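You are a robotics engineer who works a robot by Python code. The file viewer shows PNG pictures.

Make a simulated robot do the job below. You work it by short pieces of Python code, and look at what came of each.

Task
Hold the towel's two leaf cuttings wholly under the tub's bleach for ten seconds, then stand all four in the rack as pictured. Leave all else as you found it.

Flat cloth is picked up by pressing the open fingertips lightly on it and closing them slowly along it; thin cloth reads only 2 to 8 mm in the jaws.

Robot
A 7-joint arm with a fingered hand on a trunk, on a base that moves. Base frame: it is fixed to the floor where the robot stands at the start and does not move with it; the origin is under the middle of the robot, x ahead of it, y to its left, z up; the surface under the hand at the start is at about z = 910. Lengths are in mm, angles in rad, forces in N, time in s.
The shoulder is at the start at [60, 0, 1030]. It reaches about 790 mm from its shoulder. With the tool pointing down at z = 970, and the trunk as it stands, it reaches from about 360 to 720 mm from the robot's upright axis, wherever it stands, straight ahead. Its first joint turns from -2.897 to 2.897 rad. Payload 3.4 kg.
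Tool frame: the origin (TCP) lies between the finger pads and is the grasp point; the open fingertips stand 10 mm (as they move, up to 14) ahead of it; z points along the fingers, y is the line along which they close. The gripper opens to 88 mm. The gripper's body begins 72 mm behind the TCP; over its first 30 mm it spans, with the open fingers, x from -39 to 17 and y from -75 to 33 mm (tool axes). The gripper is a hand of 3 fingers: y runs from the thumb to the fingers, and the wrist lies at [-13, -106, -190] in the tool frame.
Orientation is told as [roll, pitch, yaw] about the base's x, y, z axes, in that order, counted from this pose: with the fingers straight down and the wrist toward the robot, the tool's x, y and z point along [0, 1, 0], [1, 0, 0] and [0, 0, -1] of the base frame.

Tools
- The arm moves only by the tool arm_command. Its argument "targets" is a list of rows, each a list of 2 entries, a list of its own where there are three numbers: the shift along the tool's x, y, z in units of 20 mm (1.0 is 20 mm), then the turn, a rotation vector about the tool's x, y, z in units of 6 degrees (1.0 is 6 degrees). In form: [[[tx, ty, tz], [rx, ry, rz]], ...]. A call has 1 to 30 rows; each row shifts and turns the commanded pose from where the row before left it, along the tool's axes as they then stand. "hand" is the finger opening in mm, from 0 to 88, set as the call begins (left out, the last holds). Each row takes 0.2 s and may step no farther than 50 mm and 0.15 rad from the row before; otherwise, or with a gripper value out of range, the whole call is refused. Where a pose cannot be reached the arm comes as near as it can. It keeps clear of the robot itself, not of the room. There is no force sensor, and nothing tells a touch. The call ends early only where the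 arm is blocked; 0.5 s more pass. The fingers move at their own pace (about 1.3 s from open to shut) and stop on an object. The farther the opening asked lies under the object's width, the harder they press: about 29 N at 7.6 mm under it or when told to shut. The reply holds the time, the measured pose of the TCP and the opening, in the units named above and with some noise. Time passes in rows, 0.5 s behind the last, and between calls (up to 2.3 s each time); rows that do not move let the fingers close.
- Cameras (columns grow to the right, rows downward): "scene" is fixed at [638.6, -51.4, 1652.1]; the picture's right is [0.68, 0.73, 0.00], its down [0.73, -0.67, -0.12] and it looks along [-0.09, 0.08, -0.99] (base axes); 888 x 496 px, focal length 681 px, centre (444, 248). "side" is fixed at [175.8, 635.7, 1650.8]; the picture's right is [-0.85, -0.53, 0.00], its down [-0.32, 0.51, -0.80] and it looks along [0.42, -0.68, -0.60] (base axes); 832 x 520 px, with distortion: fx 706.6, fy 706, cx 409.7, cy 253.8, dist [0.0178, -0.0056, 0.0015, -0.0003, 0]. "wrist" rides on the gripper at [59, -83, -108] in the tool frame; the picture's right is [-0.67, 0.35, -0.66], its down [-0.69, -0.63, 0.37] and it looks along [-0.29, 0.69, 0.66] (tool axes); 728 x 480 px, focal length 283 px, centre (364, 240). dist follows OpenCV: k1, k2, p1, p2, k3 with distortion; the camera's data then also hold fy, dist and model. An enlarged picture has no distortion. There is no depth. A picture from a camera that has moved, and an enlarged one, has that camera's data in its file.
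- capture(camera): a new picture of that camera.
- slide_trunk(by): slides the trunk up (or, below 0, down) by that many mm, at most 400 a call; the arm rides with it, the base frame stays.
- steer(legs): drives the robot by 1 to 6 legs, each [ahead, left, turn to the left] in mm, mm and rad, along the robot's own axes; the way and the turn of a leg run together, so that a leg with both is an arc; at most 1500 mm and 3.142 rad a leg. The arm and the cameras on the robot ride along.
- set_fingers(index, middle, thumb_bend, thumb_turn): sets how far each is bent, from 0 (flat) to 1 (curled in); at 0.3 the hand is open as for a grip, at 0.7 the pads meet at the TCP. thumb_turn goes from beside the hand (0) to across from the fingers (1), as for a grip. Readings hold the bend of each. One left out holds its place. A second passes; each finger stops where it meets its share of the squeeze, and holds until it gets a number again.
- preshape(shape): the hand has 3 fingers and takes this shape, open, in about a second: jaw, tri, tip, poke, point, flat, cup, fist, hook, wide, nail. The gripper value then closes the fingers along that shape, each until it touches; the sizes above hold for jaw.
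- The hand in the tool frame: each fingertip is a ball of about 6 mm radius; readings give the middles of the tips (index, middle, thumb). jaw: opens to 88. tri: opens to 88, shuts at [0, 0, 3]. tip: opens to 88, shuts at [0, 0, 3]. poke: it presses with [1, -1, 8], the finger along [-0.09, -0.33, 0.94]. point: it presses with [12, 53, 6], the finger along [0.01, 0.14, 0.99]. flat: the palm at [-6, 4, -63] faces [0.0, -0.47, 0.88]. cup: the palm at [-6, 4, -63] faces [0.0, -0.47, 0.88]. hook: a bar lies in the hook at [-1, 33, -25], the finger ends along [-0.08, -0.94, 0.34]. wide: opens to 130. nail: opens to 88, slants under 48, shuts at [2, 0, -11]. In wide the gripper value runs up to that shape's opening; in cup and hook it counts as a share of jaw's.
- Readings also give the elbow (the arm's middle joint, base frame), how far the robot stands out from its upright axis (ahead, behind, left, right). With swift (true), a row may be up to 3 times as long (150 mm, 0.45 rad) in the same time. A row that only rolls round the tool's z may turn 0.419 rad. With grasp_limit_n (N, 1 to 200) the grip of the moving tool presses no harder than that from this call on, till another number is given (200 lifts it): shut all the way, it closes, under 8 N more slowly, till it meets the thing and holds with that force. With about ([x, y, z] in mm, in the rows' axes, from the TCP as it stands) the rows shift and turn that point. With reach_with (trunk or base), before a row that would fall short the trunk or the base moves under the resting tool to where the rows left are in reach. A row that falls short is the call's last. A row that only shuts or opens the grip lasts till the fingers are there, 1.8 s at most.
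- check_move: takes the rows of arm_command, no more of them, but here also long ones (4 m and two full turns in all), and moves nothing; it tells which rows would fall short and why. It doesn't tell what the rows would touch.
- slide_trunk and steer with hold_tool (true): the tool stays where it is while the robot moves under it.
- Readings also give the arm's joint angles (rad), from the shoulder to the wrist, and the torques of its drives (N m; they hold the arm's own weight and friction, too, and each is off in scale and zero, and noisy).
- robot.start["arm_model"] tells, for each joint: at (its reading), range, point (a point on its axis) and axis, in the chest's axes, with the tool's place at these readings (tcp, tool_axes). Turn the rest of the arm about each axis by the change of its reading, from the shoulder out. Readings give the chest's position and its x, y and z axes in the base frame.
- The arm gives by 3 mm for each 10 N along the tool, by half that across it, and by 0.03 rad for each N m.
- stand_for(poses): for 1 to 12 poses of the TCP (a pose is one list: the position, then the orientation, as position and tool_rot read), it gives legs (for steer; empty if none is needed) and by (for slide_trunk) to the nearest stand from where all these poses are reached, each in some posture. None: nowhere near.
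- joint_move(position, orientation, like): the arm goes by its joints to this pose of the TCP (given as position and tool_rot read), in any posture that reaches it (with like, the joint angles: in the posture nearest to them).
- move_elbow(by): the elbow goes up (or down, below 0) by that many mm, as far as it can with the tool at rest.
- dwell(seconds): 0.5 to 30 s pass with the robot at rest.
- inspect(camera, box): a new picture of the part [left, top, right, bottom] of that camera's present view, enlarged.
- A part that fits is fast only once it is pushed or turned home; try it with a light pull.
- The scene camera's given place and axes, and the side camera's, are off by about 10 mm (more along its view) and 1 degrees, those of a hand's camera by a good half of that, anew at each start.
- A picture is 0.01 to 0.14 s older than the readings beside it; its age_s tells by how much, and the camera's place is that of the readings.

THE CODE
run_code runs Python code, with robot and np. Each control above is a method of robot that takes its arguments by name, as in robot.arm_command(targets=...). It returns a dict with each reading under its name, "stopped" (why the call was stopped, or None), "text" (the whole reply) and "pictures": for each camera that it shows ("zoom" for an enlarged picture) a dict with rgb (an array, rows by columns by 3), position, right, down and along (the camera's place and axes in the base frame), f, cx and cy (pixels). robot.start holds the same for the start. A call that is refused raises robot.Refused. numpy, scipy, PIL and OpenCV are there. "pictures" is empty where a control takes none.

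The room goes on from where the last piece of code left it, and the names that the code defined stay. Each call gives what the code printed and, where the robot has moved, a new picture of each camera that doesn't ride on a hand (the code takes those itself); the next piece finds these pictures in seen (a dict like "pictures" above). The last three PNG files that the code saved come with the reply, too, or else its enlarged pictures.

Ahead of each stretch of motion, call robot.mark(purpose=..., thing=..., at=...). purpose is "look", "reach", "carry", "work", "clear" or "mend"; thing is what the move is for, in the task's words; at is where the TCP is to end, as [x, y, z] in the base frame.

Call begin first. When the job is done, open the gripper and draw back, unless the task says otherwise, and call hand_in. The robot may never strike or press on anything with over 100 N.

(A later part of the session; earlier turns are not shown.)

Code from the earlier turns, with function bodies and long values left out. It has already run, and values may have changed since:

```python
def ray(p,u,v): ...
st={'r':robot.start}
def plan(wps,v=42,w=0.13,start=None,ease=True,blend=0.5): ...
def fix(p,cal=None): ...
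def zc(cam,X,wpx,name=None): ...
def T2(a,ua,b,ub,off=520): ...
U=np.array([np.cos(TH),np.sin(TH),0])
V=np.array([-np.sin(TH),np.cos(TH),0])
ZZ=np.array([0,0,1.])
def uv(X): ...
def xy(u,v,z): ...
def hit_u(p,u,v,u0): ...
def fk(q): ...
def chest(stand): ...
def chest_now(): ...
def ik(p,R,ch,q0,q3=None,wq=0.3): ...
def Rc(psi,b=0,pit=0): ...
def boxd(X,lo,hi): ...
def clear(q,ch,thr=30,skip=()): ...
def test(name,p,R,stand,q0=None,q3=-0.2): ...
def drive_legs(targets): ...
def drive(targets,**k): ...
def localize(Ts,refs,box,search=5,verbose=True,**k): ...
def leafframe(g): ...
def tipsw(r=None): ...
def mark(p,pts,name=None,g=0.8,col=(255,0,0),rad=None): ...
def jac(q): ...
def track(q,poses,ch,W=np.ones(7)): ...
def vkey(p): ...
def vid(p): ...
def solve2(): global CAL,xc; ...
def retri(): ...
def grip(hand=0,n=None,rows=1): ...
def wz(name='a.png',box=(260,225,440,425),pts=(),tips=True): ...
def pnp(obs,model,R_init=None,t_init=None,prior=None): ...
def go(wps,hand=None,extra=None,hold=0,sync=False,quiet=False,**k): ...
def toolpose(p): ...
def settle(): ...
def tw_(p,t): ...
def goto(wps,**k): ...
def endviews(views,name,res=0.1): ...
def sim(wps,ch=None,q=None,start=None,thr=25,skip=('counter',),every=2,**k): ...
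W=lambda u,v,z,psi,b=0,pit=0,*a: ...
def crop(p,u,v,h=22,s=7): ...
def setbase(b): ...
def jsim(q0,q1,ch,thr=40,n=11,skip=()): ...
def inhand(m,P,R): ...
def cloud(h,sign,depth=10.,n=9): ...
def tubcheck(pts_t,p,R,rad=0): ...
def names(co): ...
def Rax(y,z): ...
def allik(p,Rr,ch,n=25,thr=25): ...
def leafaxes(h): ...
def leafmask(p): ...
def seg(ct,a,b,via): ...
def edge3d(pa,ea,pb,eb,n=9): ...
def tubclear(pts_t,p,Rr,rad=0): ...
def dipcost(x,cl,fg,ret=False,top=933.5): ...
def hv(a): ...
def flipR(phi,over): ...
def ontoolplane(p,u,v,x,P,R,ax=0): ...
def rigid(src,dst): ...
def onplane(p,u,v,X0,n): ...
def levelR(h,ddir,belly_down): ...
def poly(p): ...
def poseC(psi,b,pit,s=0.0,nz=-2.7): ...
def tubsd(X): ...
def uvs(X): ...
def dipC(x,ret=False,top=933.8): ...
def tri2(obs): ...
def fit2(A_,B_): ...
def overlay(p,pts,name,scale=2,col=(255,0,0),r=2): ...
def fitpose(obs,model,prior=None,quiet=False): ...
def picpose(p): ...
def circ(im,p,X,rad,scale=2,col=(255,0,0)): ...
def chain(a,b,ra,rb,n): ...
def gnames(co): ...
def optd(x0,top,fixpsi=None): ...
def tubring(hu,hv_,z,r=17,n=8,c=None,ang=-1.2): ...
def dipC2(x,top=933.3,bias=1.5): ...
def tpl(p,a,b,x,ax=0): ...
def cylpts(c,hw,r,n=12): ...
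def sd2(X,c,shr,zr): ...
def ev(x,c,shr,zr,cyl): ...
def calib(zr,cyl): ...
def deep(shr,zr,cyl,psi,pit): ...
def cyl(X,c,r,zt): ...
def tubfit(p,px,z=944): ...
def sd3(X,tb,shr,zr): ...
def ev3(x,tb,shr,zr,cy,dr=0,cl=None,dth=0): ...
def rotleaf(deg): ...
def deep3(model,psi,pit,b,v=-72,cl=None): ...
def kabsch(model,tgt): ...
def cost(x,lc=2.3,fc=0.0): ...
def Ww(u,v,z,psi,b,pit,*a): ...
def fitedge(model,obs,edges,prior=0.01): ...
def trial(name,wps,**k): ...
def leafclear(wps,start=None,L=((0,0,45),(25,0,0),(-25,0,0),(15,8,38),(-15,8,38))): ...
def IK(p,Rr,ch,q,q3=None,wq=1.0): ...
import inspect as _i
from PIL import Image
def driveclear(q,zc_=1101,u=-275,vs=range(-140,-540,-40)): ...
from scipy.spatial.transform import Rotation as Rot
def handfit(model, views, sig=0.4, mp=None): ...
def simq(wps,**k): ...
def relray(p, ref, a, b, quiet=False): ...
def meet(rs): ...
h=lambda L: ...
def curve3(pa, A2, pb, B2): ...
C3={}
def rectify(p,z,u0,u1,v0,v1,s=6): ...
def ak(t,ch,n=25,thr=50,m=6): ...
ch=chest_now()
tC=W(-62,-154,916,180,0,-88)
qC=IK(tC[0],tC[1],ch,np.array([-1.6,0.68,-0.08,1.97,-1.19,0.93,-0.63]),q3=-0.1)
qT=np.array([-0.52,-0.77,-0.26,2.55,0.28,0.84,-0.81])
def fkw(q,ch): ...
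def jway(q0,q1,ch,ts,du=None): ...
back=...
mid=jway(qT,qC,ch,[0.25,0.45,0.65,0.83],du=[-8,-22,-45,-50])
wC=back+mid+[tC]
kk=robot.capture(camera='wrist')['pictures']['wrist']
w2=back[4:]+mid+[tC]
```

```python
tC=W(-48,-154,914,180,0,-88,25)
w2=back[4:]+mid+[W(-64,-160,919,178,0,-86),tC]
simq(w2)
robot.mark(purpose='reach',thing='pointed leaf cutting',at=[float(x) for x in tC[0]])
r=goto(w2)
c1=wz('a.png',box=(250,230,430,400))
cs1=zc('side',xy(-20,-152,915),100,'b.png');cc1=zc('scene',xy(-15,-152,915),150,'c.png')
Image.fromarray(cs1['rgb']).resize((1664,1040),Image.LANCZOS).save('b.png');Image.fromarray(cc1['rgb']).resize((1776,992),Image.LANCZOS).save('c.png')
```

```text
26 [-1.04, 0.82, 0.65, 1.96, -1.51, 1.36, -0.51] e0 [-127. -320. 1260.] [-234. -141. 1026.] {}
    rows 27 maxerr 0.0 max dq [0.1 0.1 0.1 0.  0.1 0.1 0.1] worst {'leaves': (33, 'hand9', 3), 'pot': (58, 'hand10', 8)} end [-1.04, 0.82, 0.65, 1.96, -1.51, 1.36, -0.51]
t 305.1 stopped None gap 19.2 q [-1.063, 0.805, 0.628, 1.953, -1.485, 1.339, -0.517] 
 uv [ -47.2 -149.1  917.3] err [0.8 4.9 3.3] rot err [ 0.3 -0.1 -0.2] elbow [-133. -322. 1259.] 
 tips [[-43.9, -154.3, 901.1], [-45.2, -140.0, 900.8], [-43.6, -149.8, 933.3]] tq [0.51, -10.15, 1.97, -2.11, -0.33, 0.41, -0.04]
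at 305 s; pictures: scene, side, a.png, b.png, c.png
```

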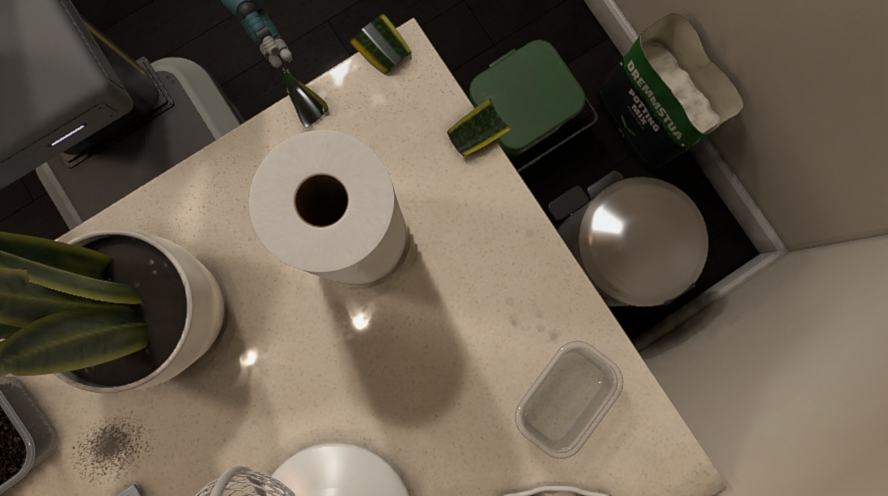

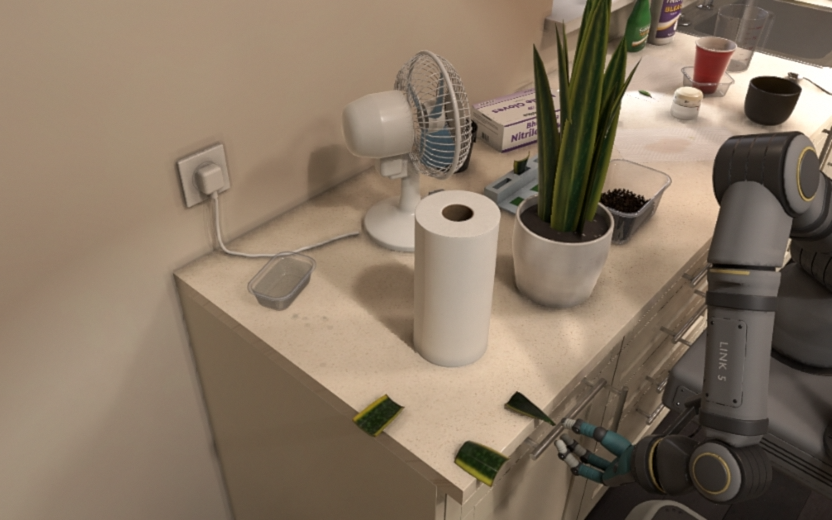

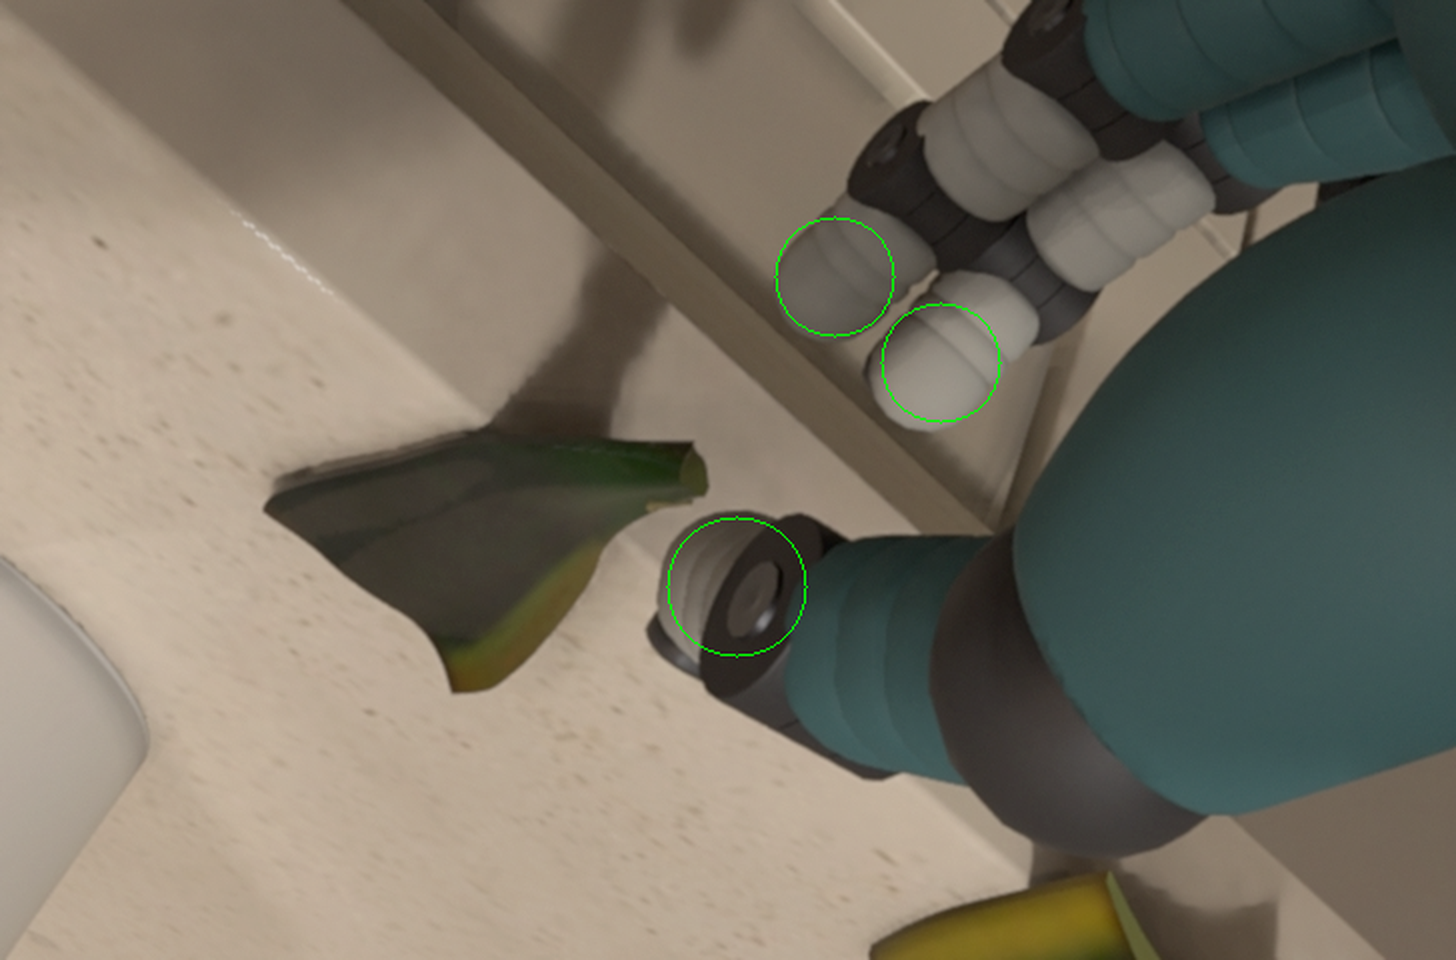

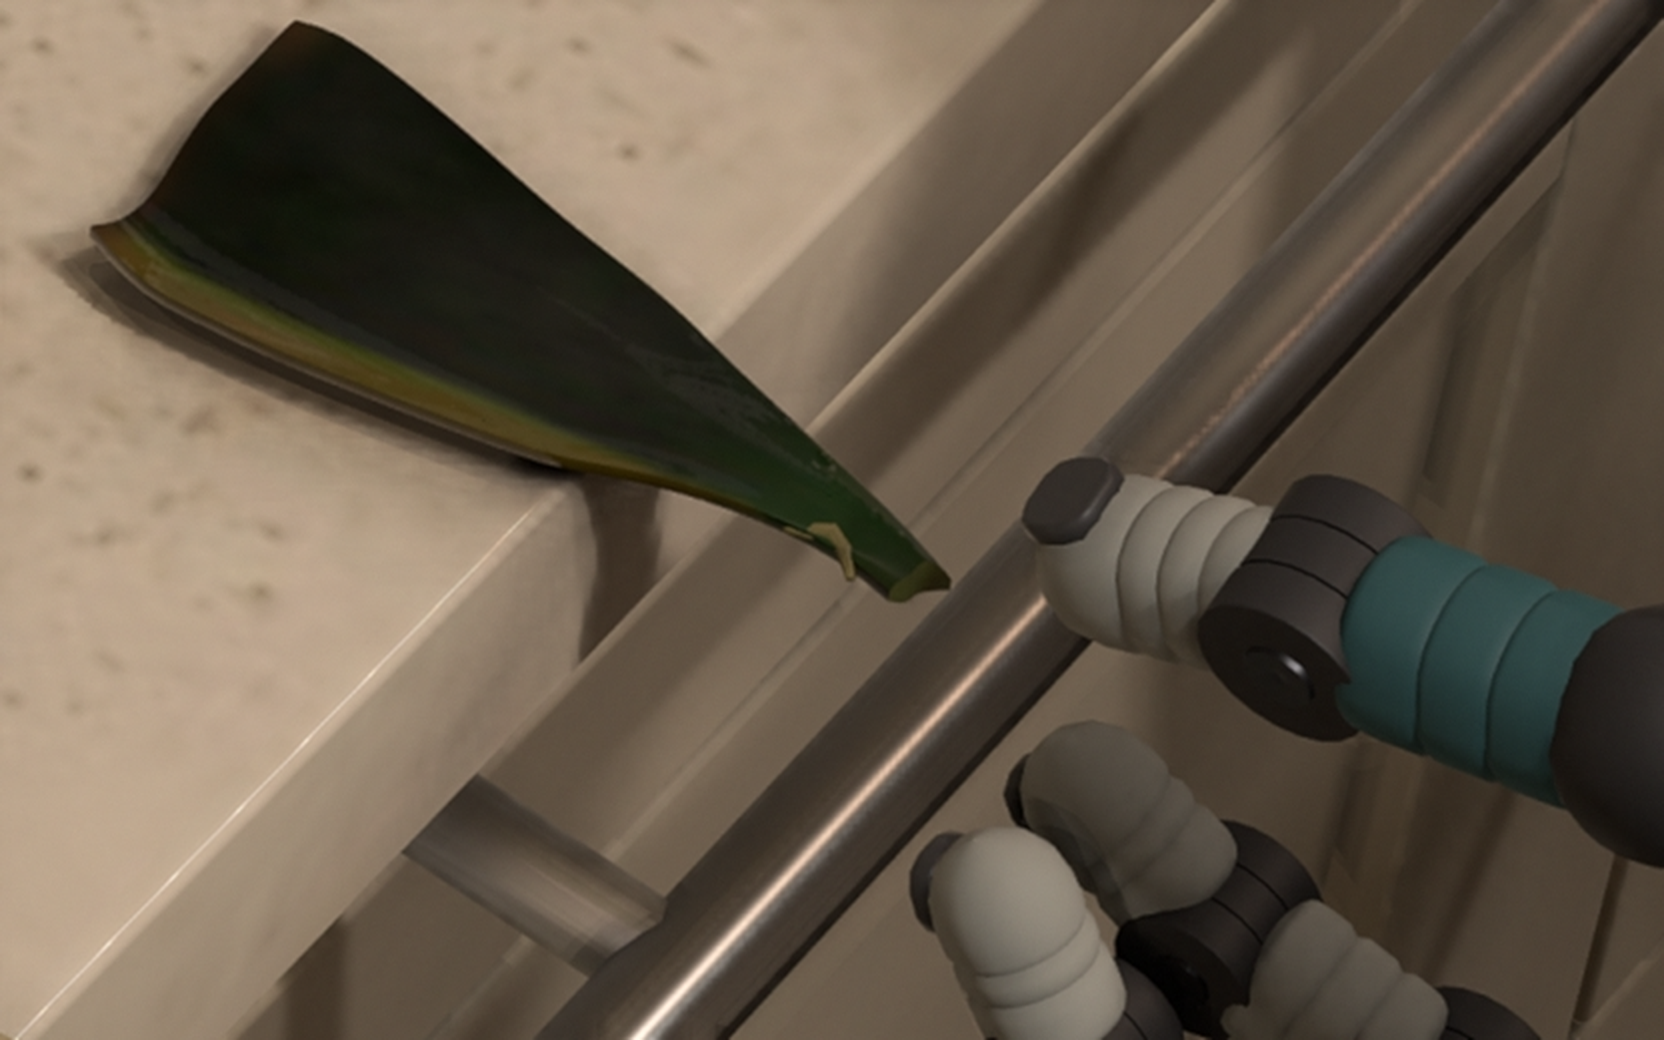

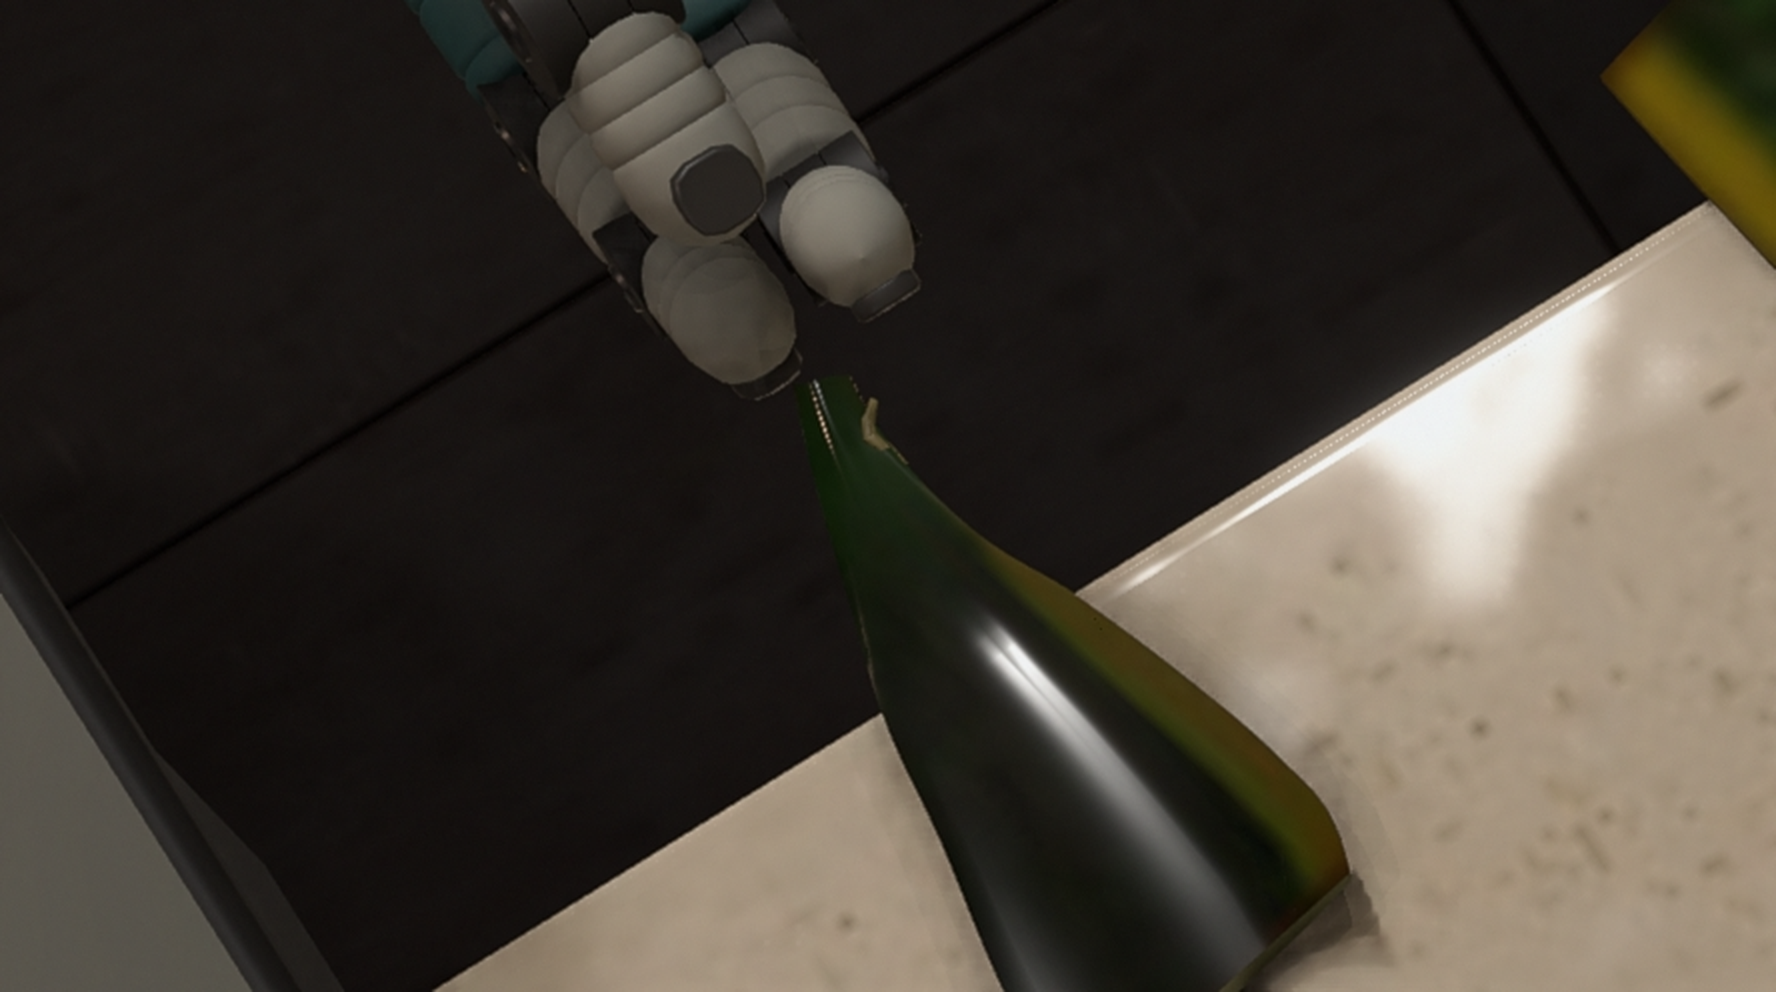

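```python
def t2(*L):
    rs=[]
    for p,a,b in L:
        o,d=ray(fix(p),a/2,b/2);rs.append((o,d/np.linalg.norm(d)))
    return meet(rs)
for k,a,b in [('middle',(850,243),(1005,900)),('index',(732,320),(1090,792)),('thumb',(700,177),(1108,560))]:
    X,e=t2((cc1,*a),(cs1,*b));print(k,uv(X),e)
print(np.round([uv(x) for x in tipsw()],1).tolist() if not isinstance(tipsw(),dict) else tipsw())
for k,a in [('bL',(452,692)),('bR',(263,509)),('tR',(693,442)),('tL',(708,490))]:
    o,d=ray(fix(c1),a[0]/2,a[1]/2);d/=np.linalg.norm(d);e=C3[k]-o;e=e-(e@d)*d
    print(k,'model minus ray (u,v,z)',np.round([e@U,e@V,e[2]],1))
print('ray dir',np.round([d@U,d@V,d[2]],2))
```

```text
middle [ -44.8 -141.5  899.7] [0.09, 0.09]
index [ -44.2 -155.   899.8] [0.27, 0.27]
thumb [ -43.4 -150.6  931.2] [0.16, 0.16]
[[-43.9, -154.3, 901.1], [-45.2, -140.0, 900.8], [-43.6, -149.8, 933.3]]
bL model minus ray (u,v,z) [-0.5 -1.3 -2.5]
bR model minus ray (u,v,z) [-0.6 -1.5 -2.2]
tR model minus ray (u,v,z) [-0.8 -1.3 -2.1]
tL model minus ray (u,v,z) [-0.9 -1.4 -2.5]
ray dir [ 0.8  0.4 -0.5]
at 305 s; pictures: none, as the robot has not moved
```

```python
def D3(du,dv,dz): return U*du+V*dv+ZZ*dz
def RU(deg): return Rot.from_rotvec(U*np.radians(deg)).as_matrix()
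def RV(deg): return Rot.from_rotvec(V*np.radians(deg)).as_matrix()
def RZ(deg): return Rot.from_rotvec(ZZ*np.radians(deg)).as_matrix()
Pc,Rcur=settle()
Rt=RU(6)@Rcur
tg=Pc+D3(37,-5.6,-3.6)
robot.mark(purpose='reach',thing='pointed leaf cutting',at=[float(x) for x in tg])
r=goto([(Pc+D3(14,-5,-3.2),RU(4)@Rcur,12),(tg,Rt,9)])
c2=wz('a.png',box=(250,230,430,400))
cs2=zc('side',xy(-10,-152,915),100,'b.png');cc2=zc('scene',xy(-5,-152,915),150,'c.png')
Image.fromarray(cs2['rgb']).resize((1664,1040),Image.LANCZOS).save('b.png');Image.fromarray(cc2['rgb']).resize((1776,992),Image.LANCZOS).save('c.png')
```

```text
t 306.6 stopped None gap 19.2 q [-0.988, 0.754, 0.579, 2.032, -1.602, 1.222, -0.415] 
 uv [ -10.2 -157.   912.3] err [-0.1 -2.4 -1.4] rot err [-0.3  0.2 -0.1] elbow [-121. -332. 1271.] 
 tips [[-7.1, -160.6, 895.6], [-8.3, -146.4, 896.7], [-6.7, -159.3, 928.1]] tq [-0.26, -9.14, 1.59, -2.57, -0.33, 0.51, -0.03]
at 307 s; pictures: scene, side, a.png, b.png, c.png
```

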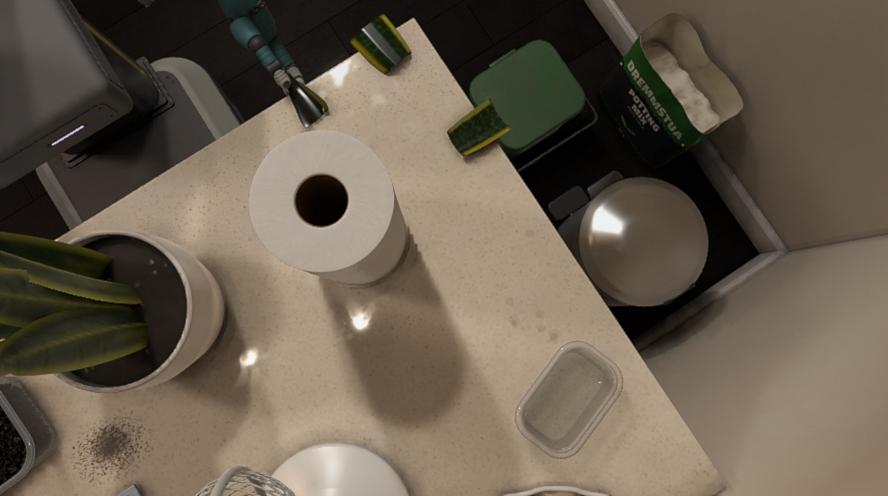

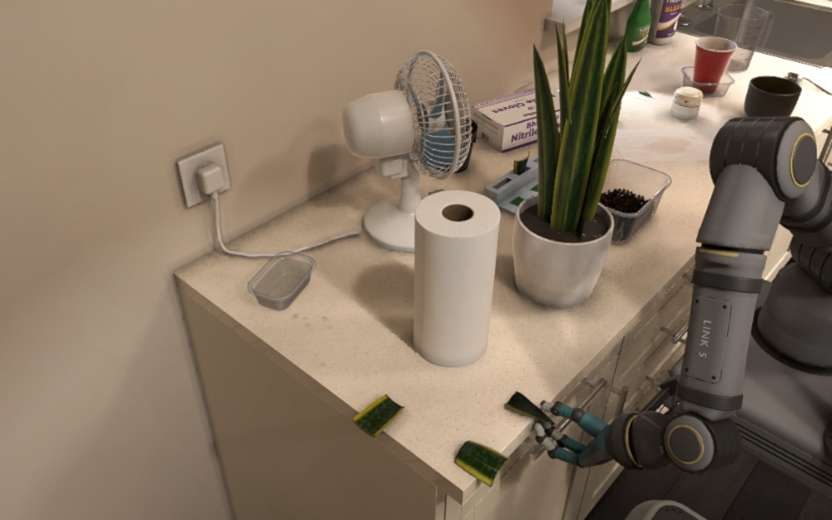

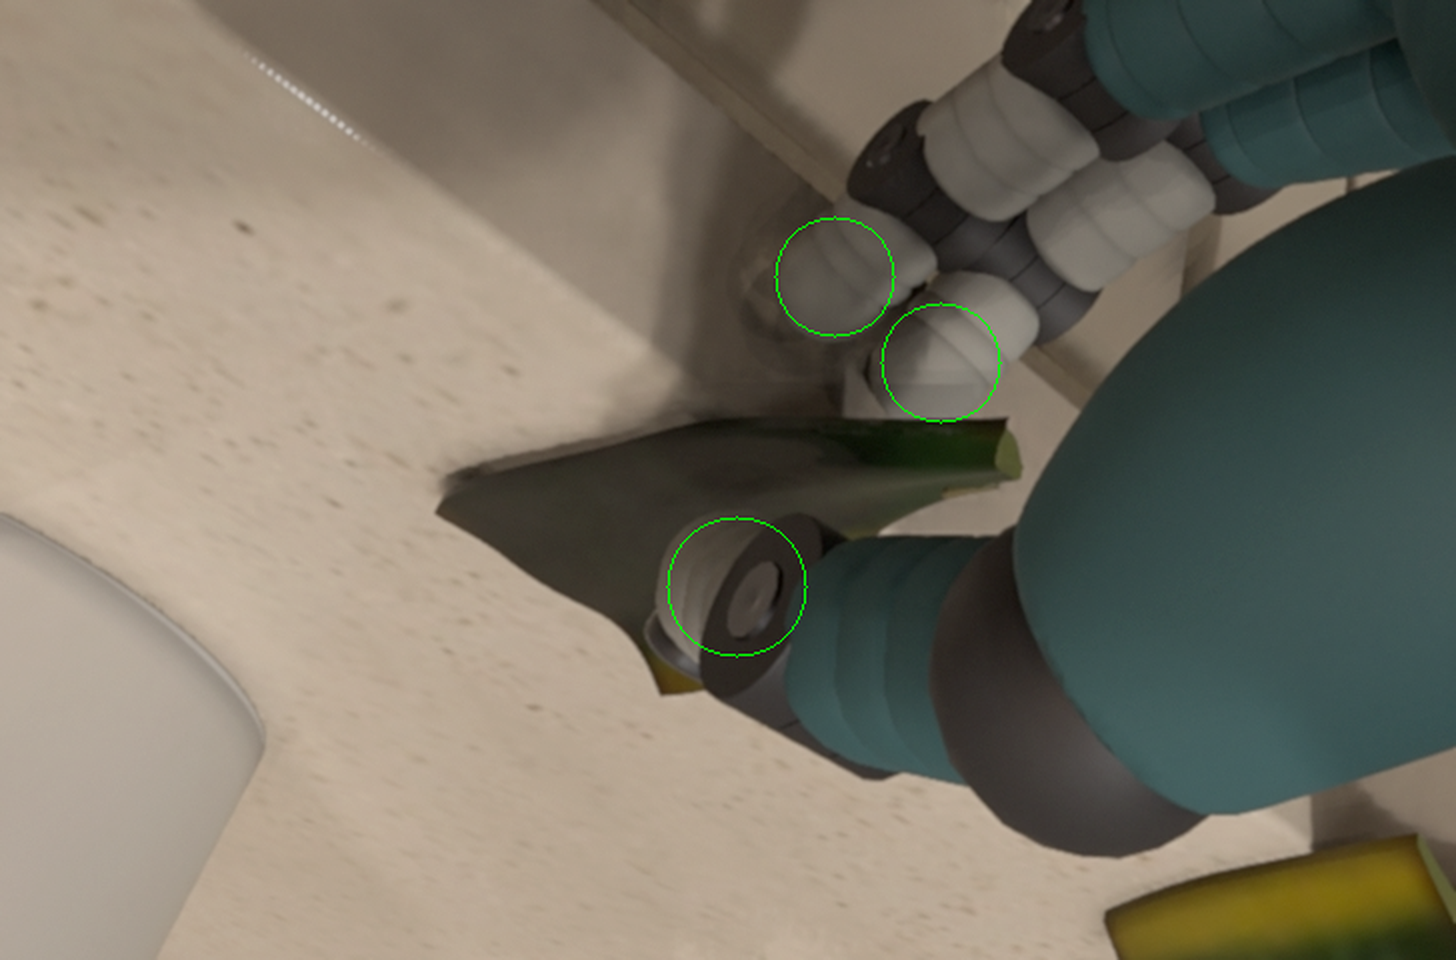

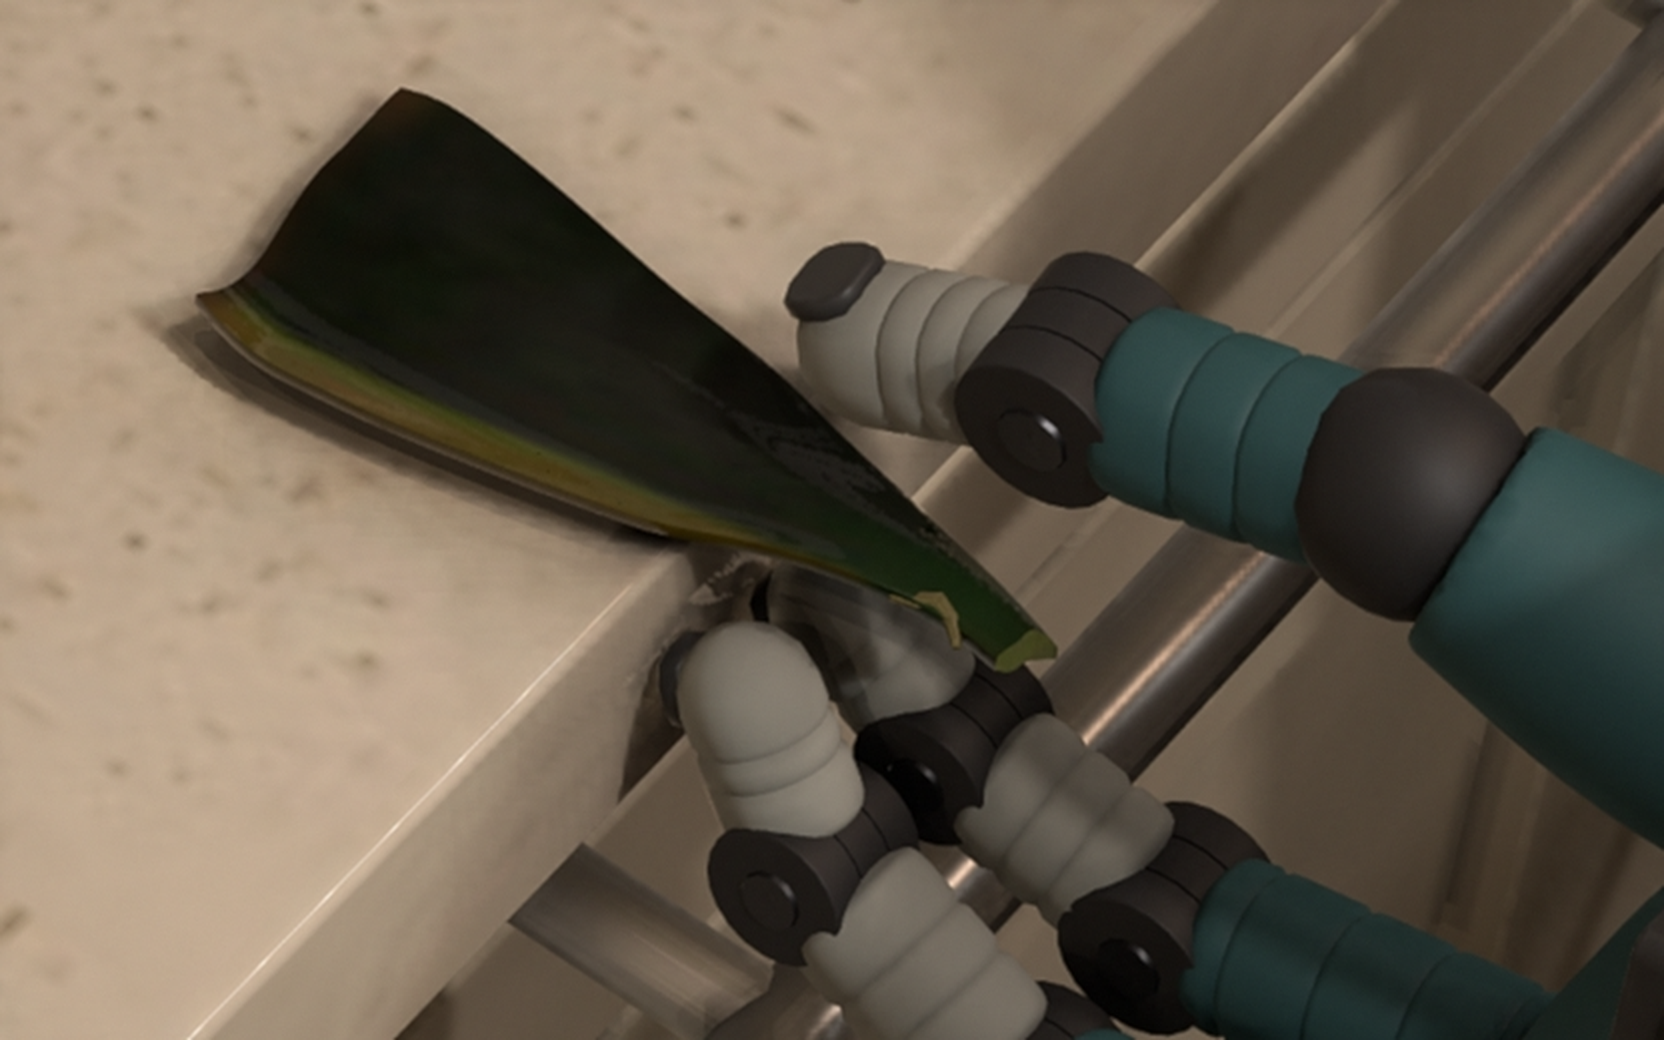

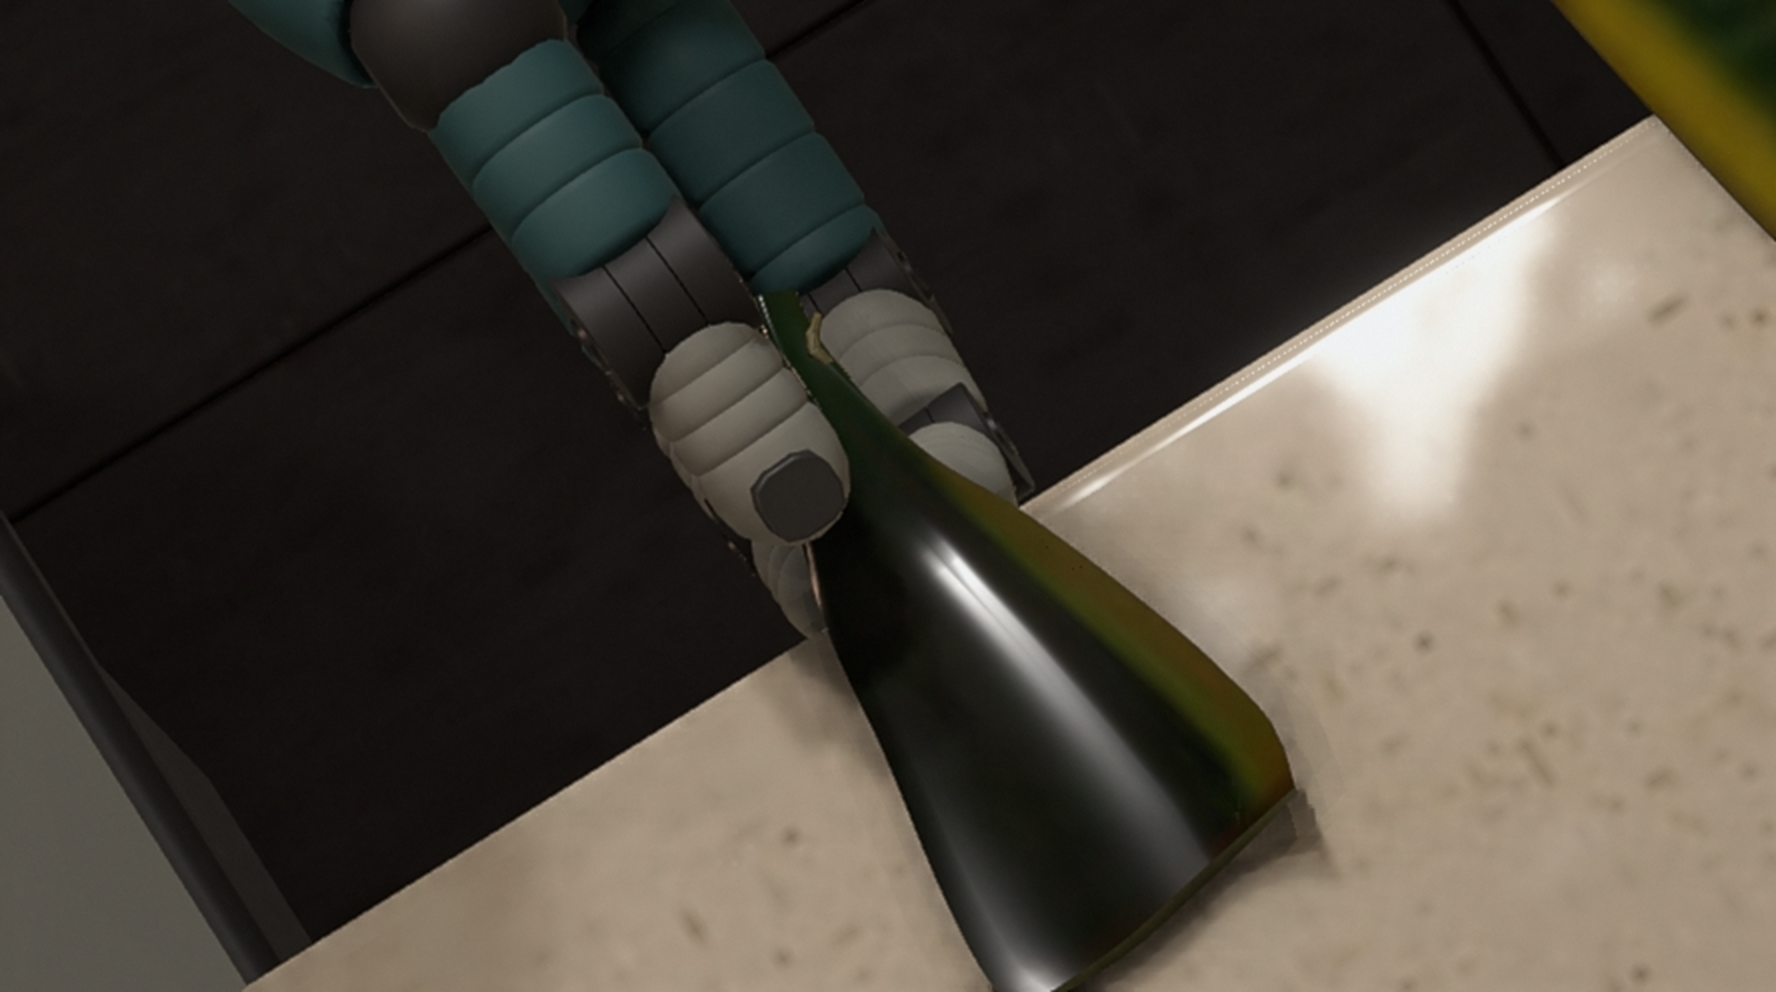

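```python
for k,a,b in [('middle',(947,500),(752,695)),('thumb',(785,482),(868,352))]:
    X,e=t2((cc2,*a),(cs2,*b));print(k,uv(X),e)
for k,a in [('bL',(661,695)),('bR',(436,512)),('tR',(1005,420))]:
    o,d=ray(fix(c2),a[0]/2,a[1]/2);d/=np.linalg.norm(d);e=C3[k]-o;e=e-(e@d)*d
    print(k,'model minus ray (u,v,z)',np.round([e@U,e@V,e[2]],1))
```

```text
middle [  -8.4 -146.9  897.5] [0.45, 0.45]
thumb [  -6.5 -159.4  926.5] [0.1, 0.1]
bL model minus ray (u,v,z) [-0.4 -0.  -1. ]
bR model minus ray (u,v,z) [-0.3 -0.2 -0.8]
tR model minus ray (u,v,z) [-0.8  0.1 -0.9]
at 307 s; pictures: none, as the robot has not moved
```

```python
robot.mark(purpose='reach',thing='pointed leaf cutting',at=[float(x) for x in xy(-10.2,-155.9,912.3)])
zr=[[0,0,0],[0,0,0]]
r=robot.arm_command(targets=[[[-0.055,0,0],[0,0,0]]]+[zr]*3,hand=0,grasp_limit_n=8);st['r']=r
print(r['t'],r['finger_gap'],r['fingertips'],r['bend'],r['stopped'],r['joint torques'])
c3=wz('a.png',box=(280,240,420,380))
cs3=zc('side',xy(-5,-152,915),100,'b.png');cc3=zc('scene',xy(5,-152,915),150,'c.png')
Image.fromarray(cs3['rgb']).resize((1664,1040),Image.LANCZOS).save('b.png');Image.fromarray(cc3['rgb']).resize((1776,992),Image.LANCZOS).save('c.png')
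```

```text
307.8 0.0 [[5.0, 2.6, 2.5], [-9.7, 6.0, 2.4], [-0.9, -6.6, 1.4]] [0.7, 0.7, 0.69, 1.0] None [0.23, -9.73, 1.47, -2.5, -0.32, 0.57, -0.06]
at 308 s; pictures: scene, side, a.png, b.png, c.png
```

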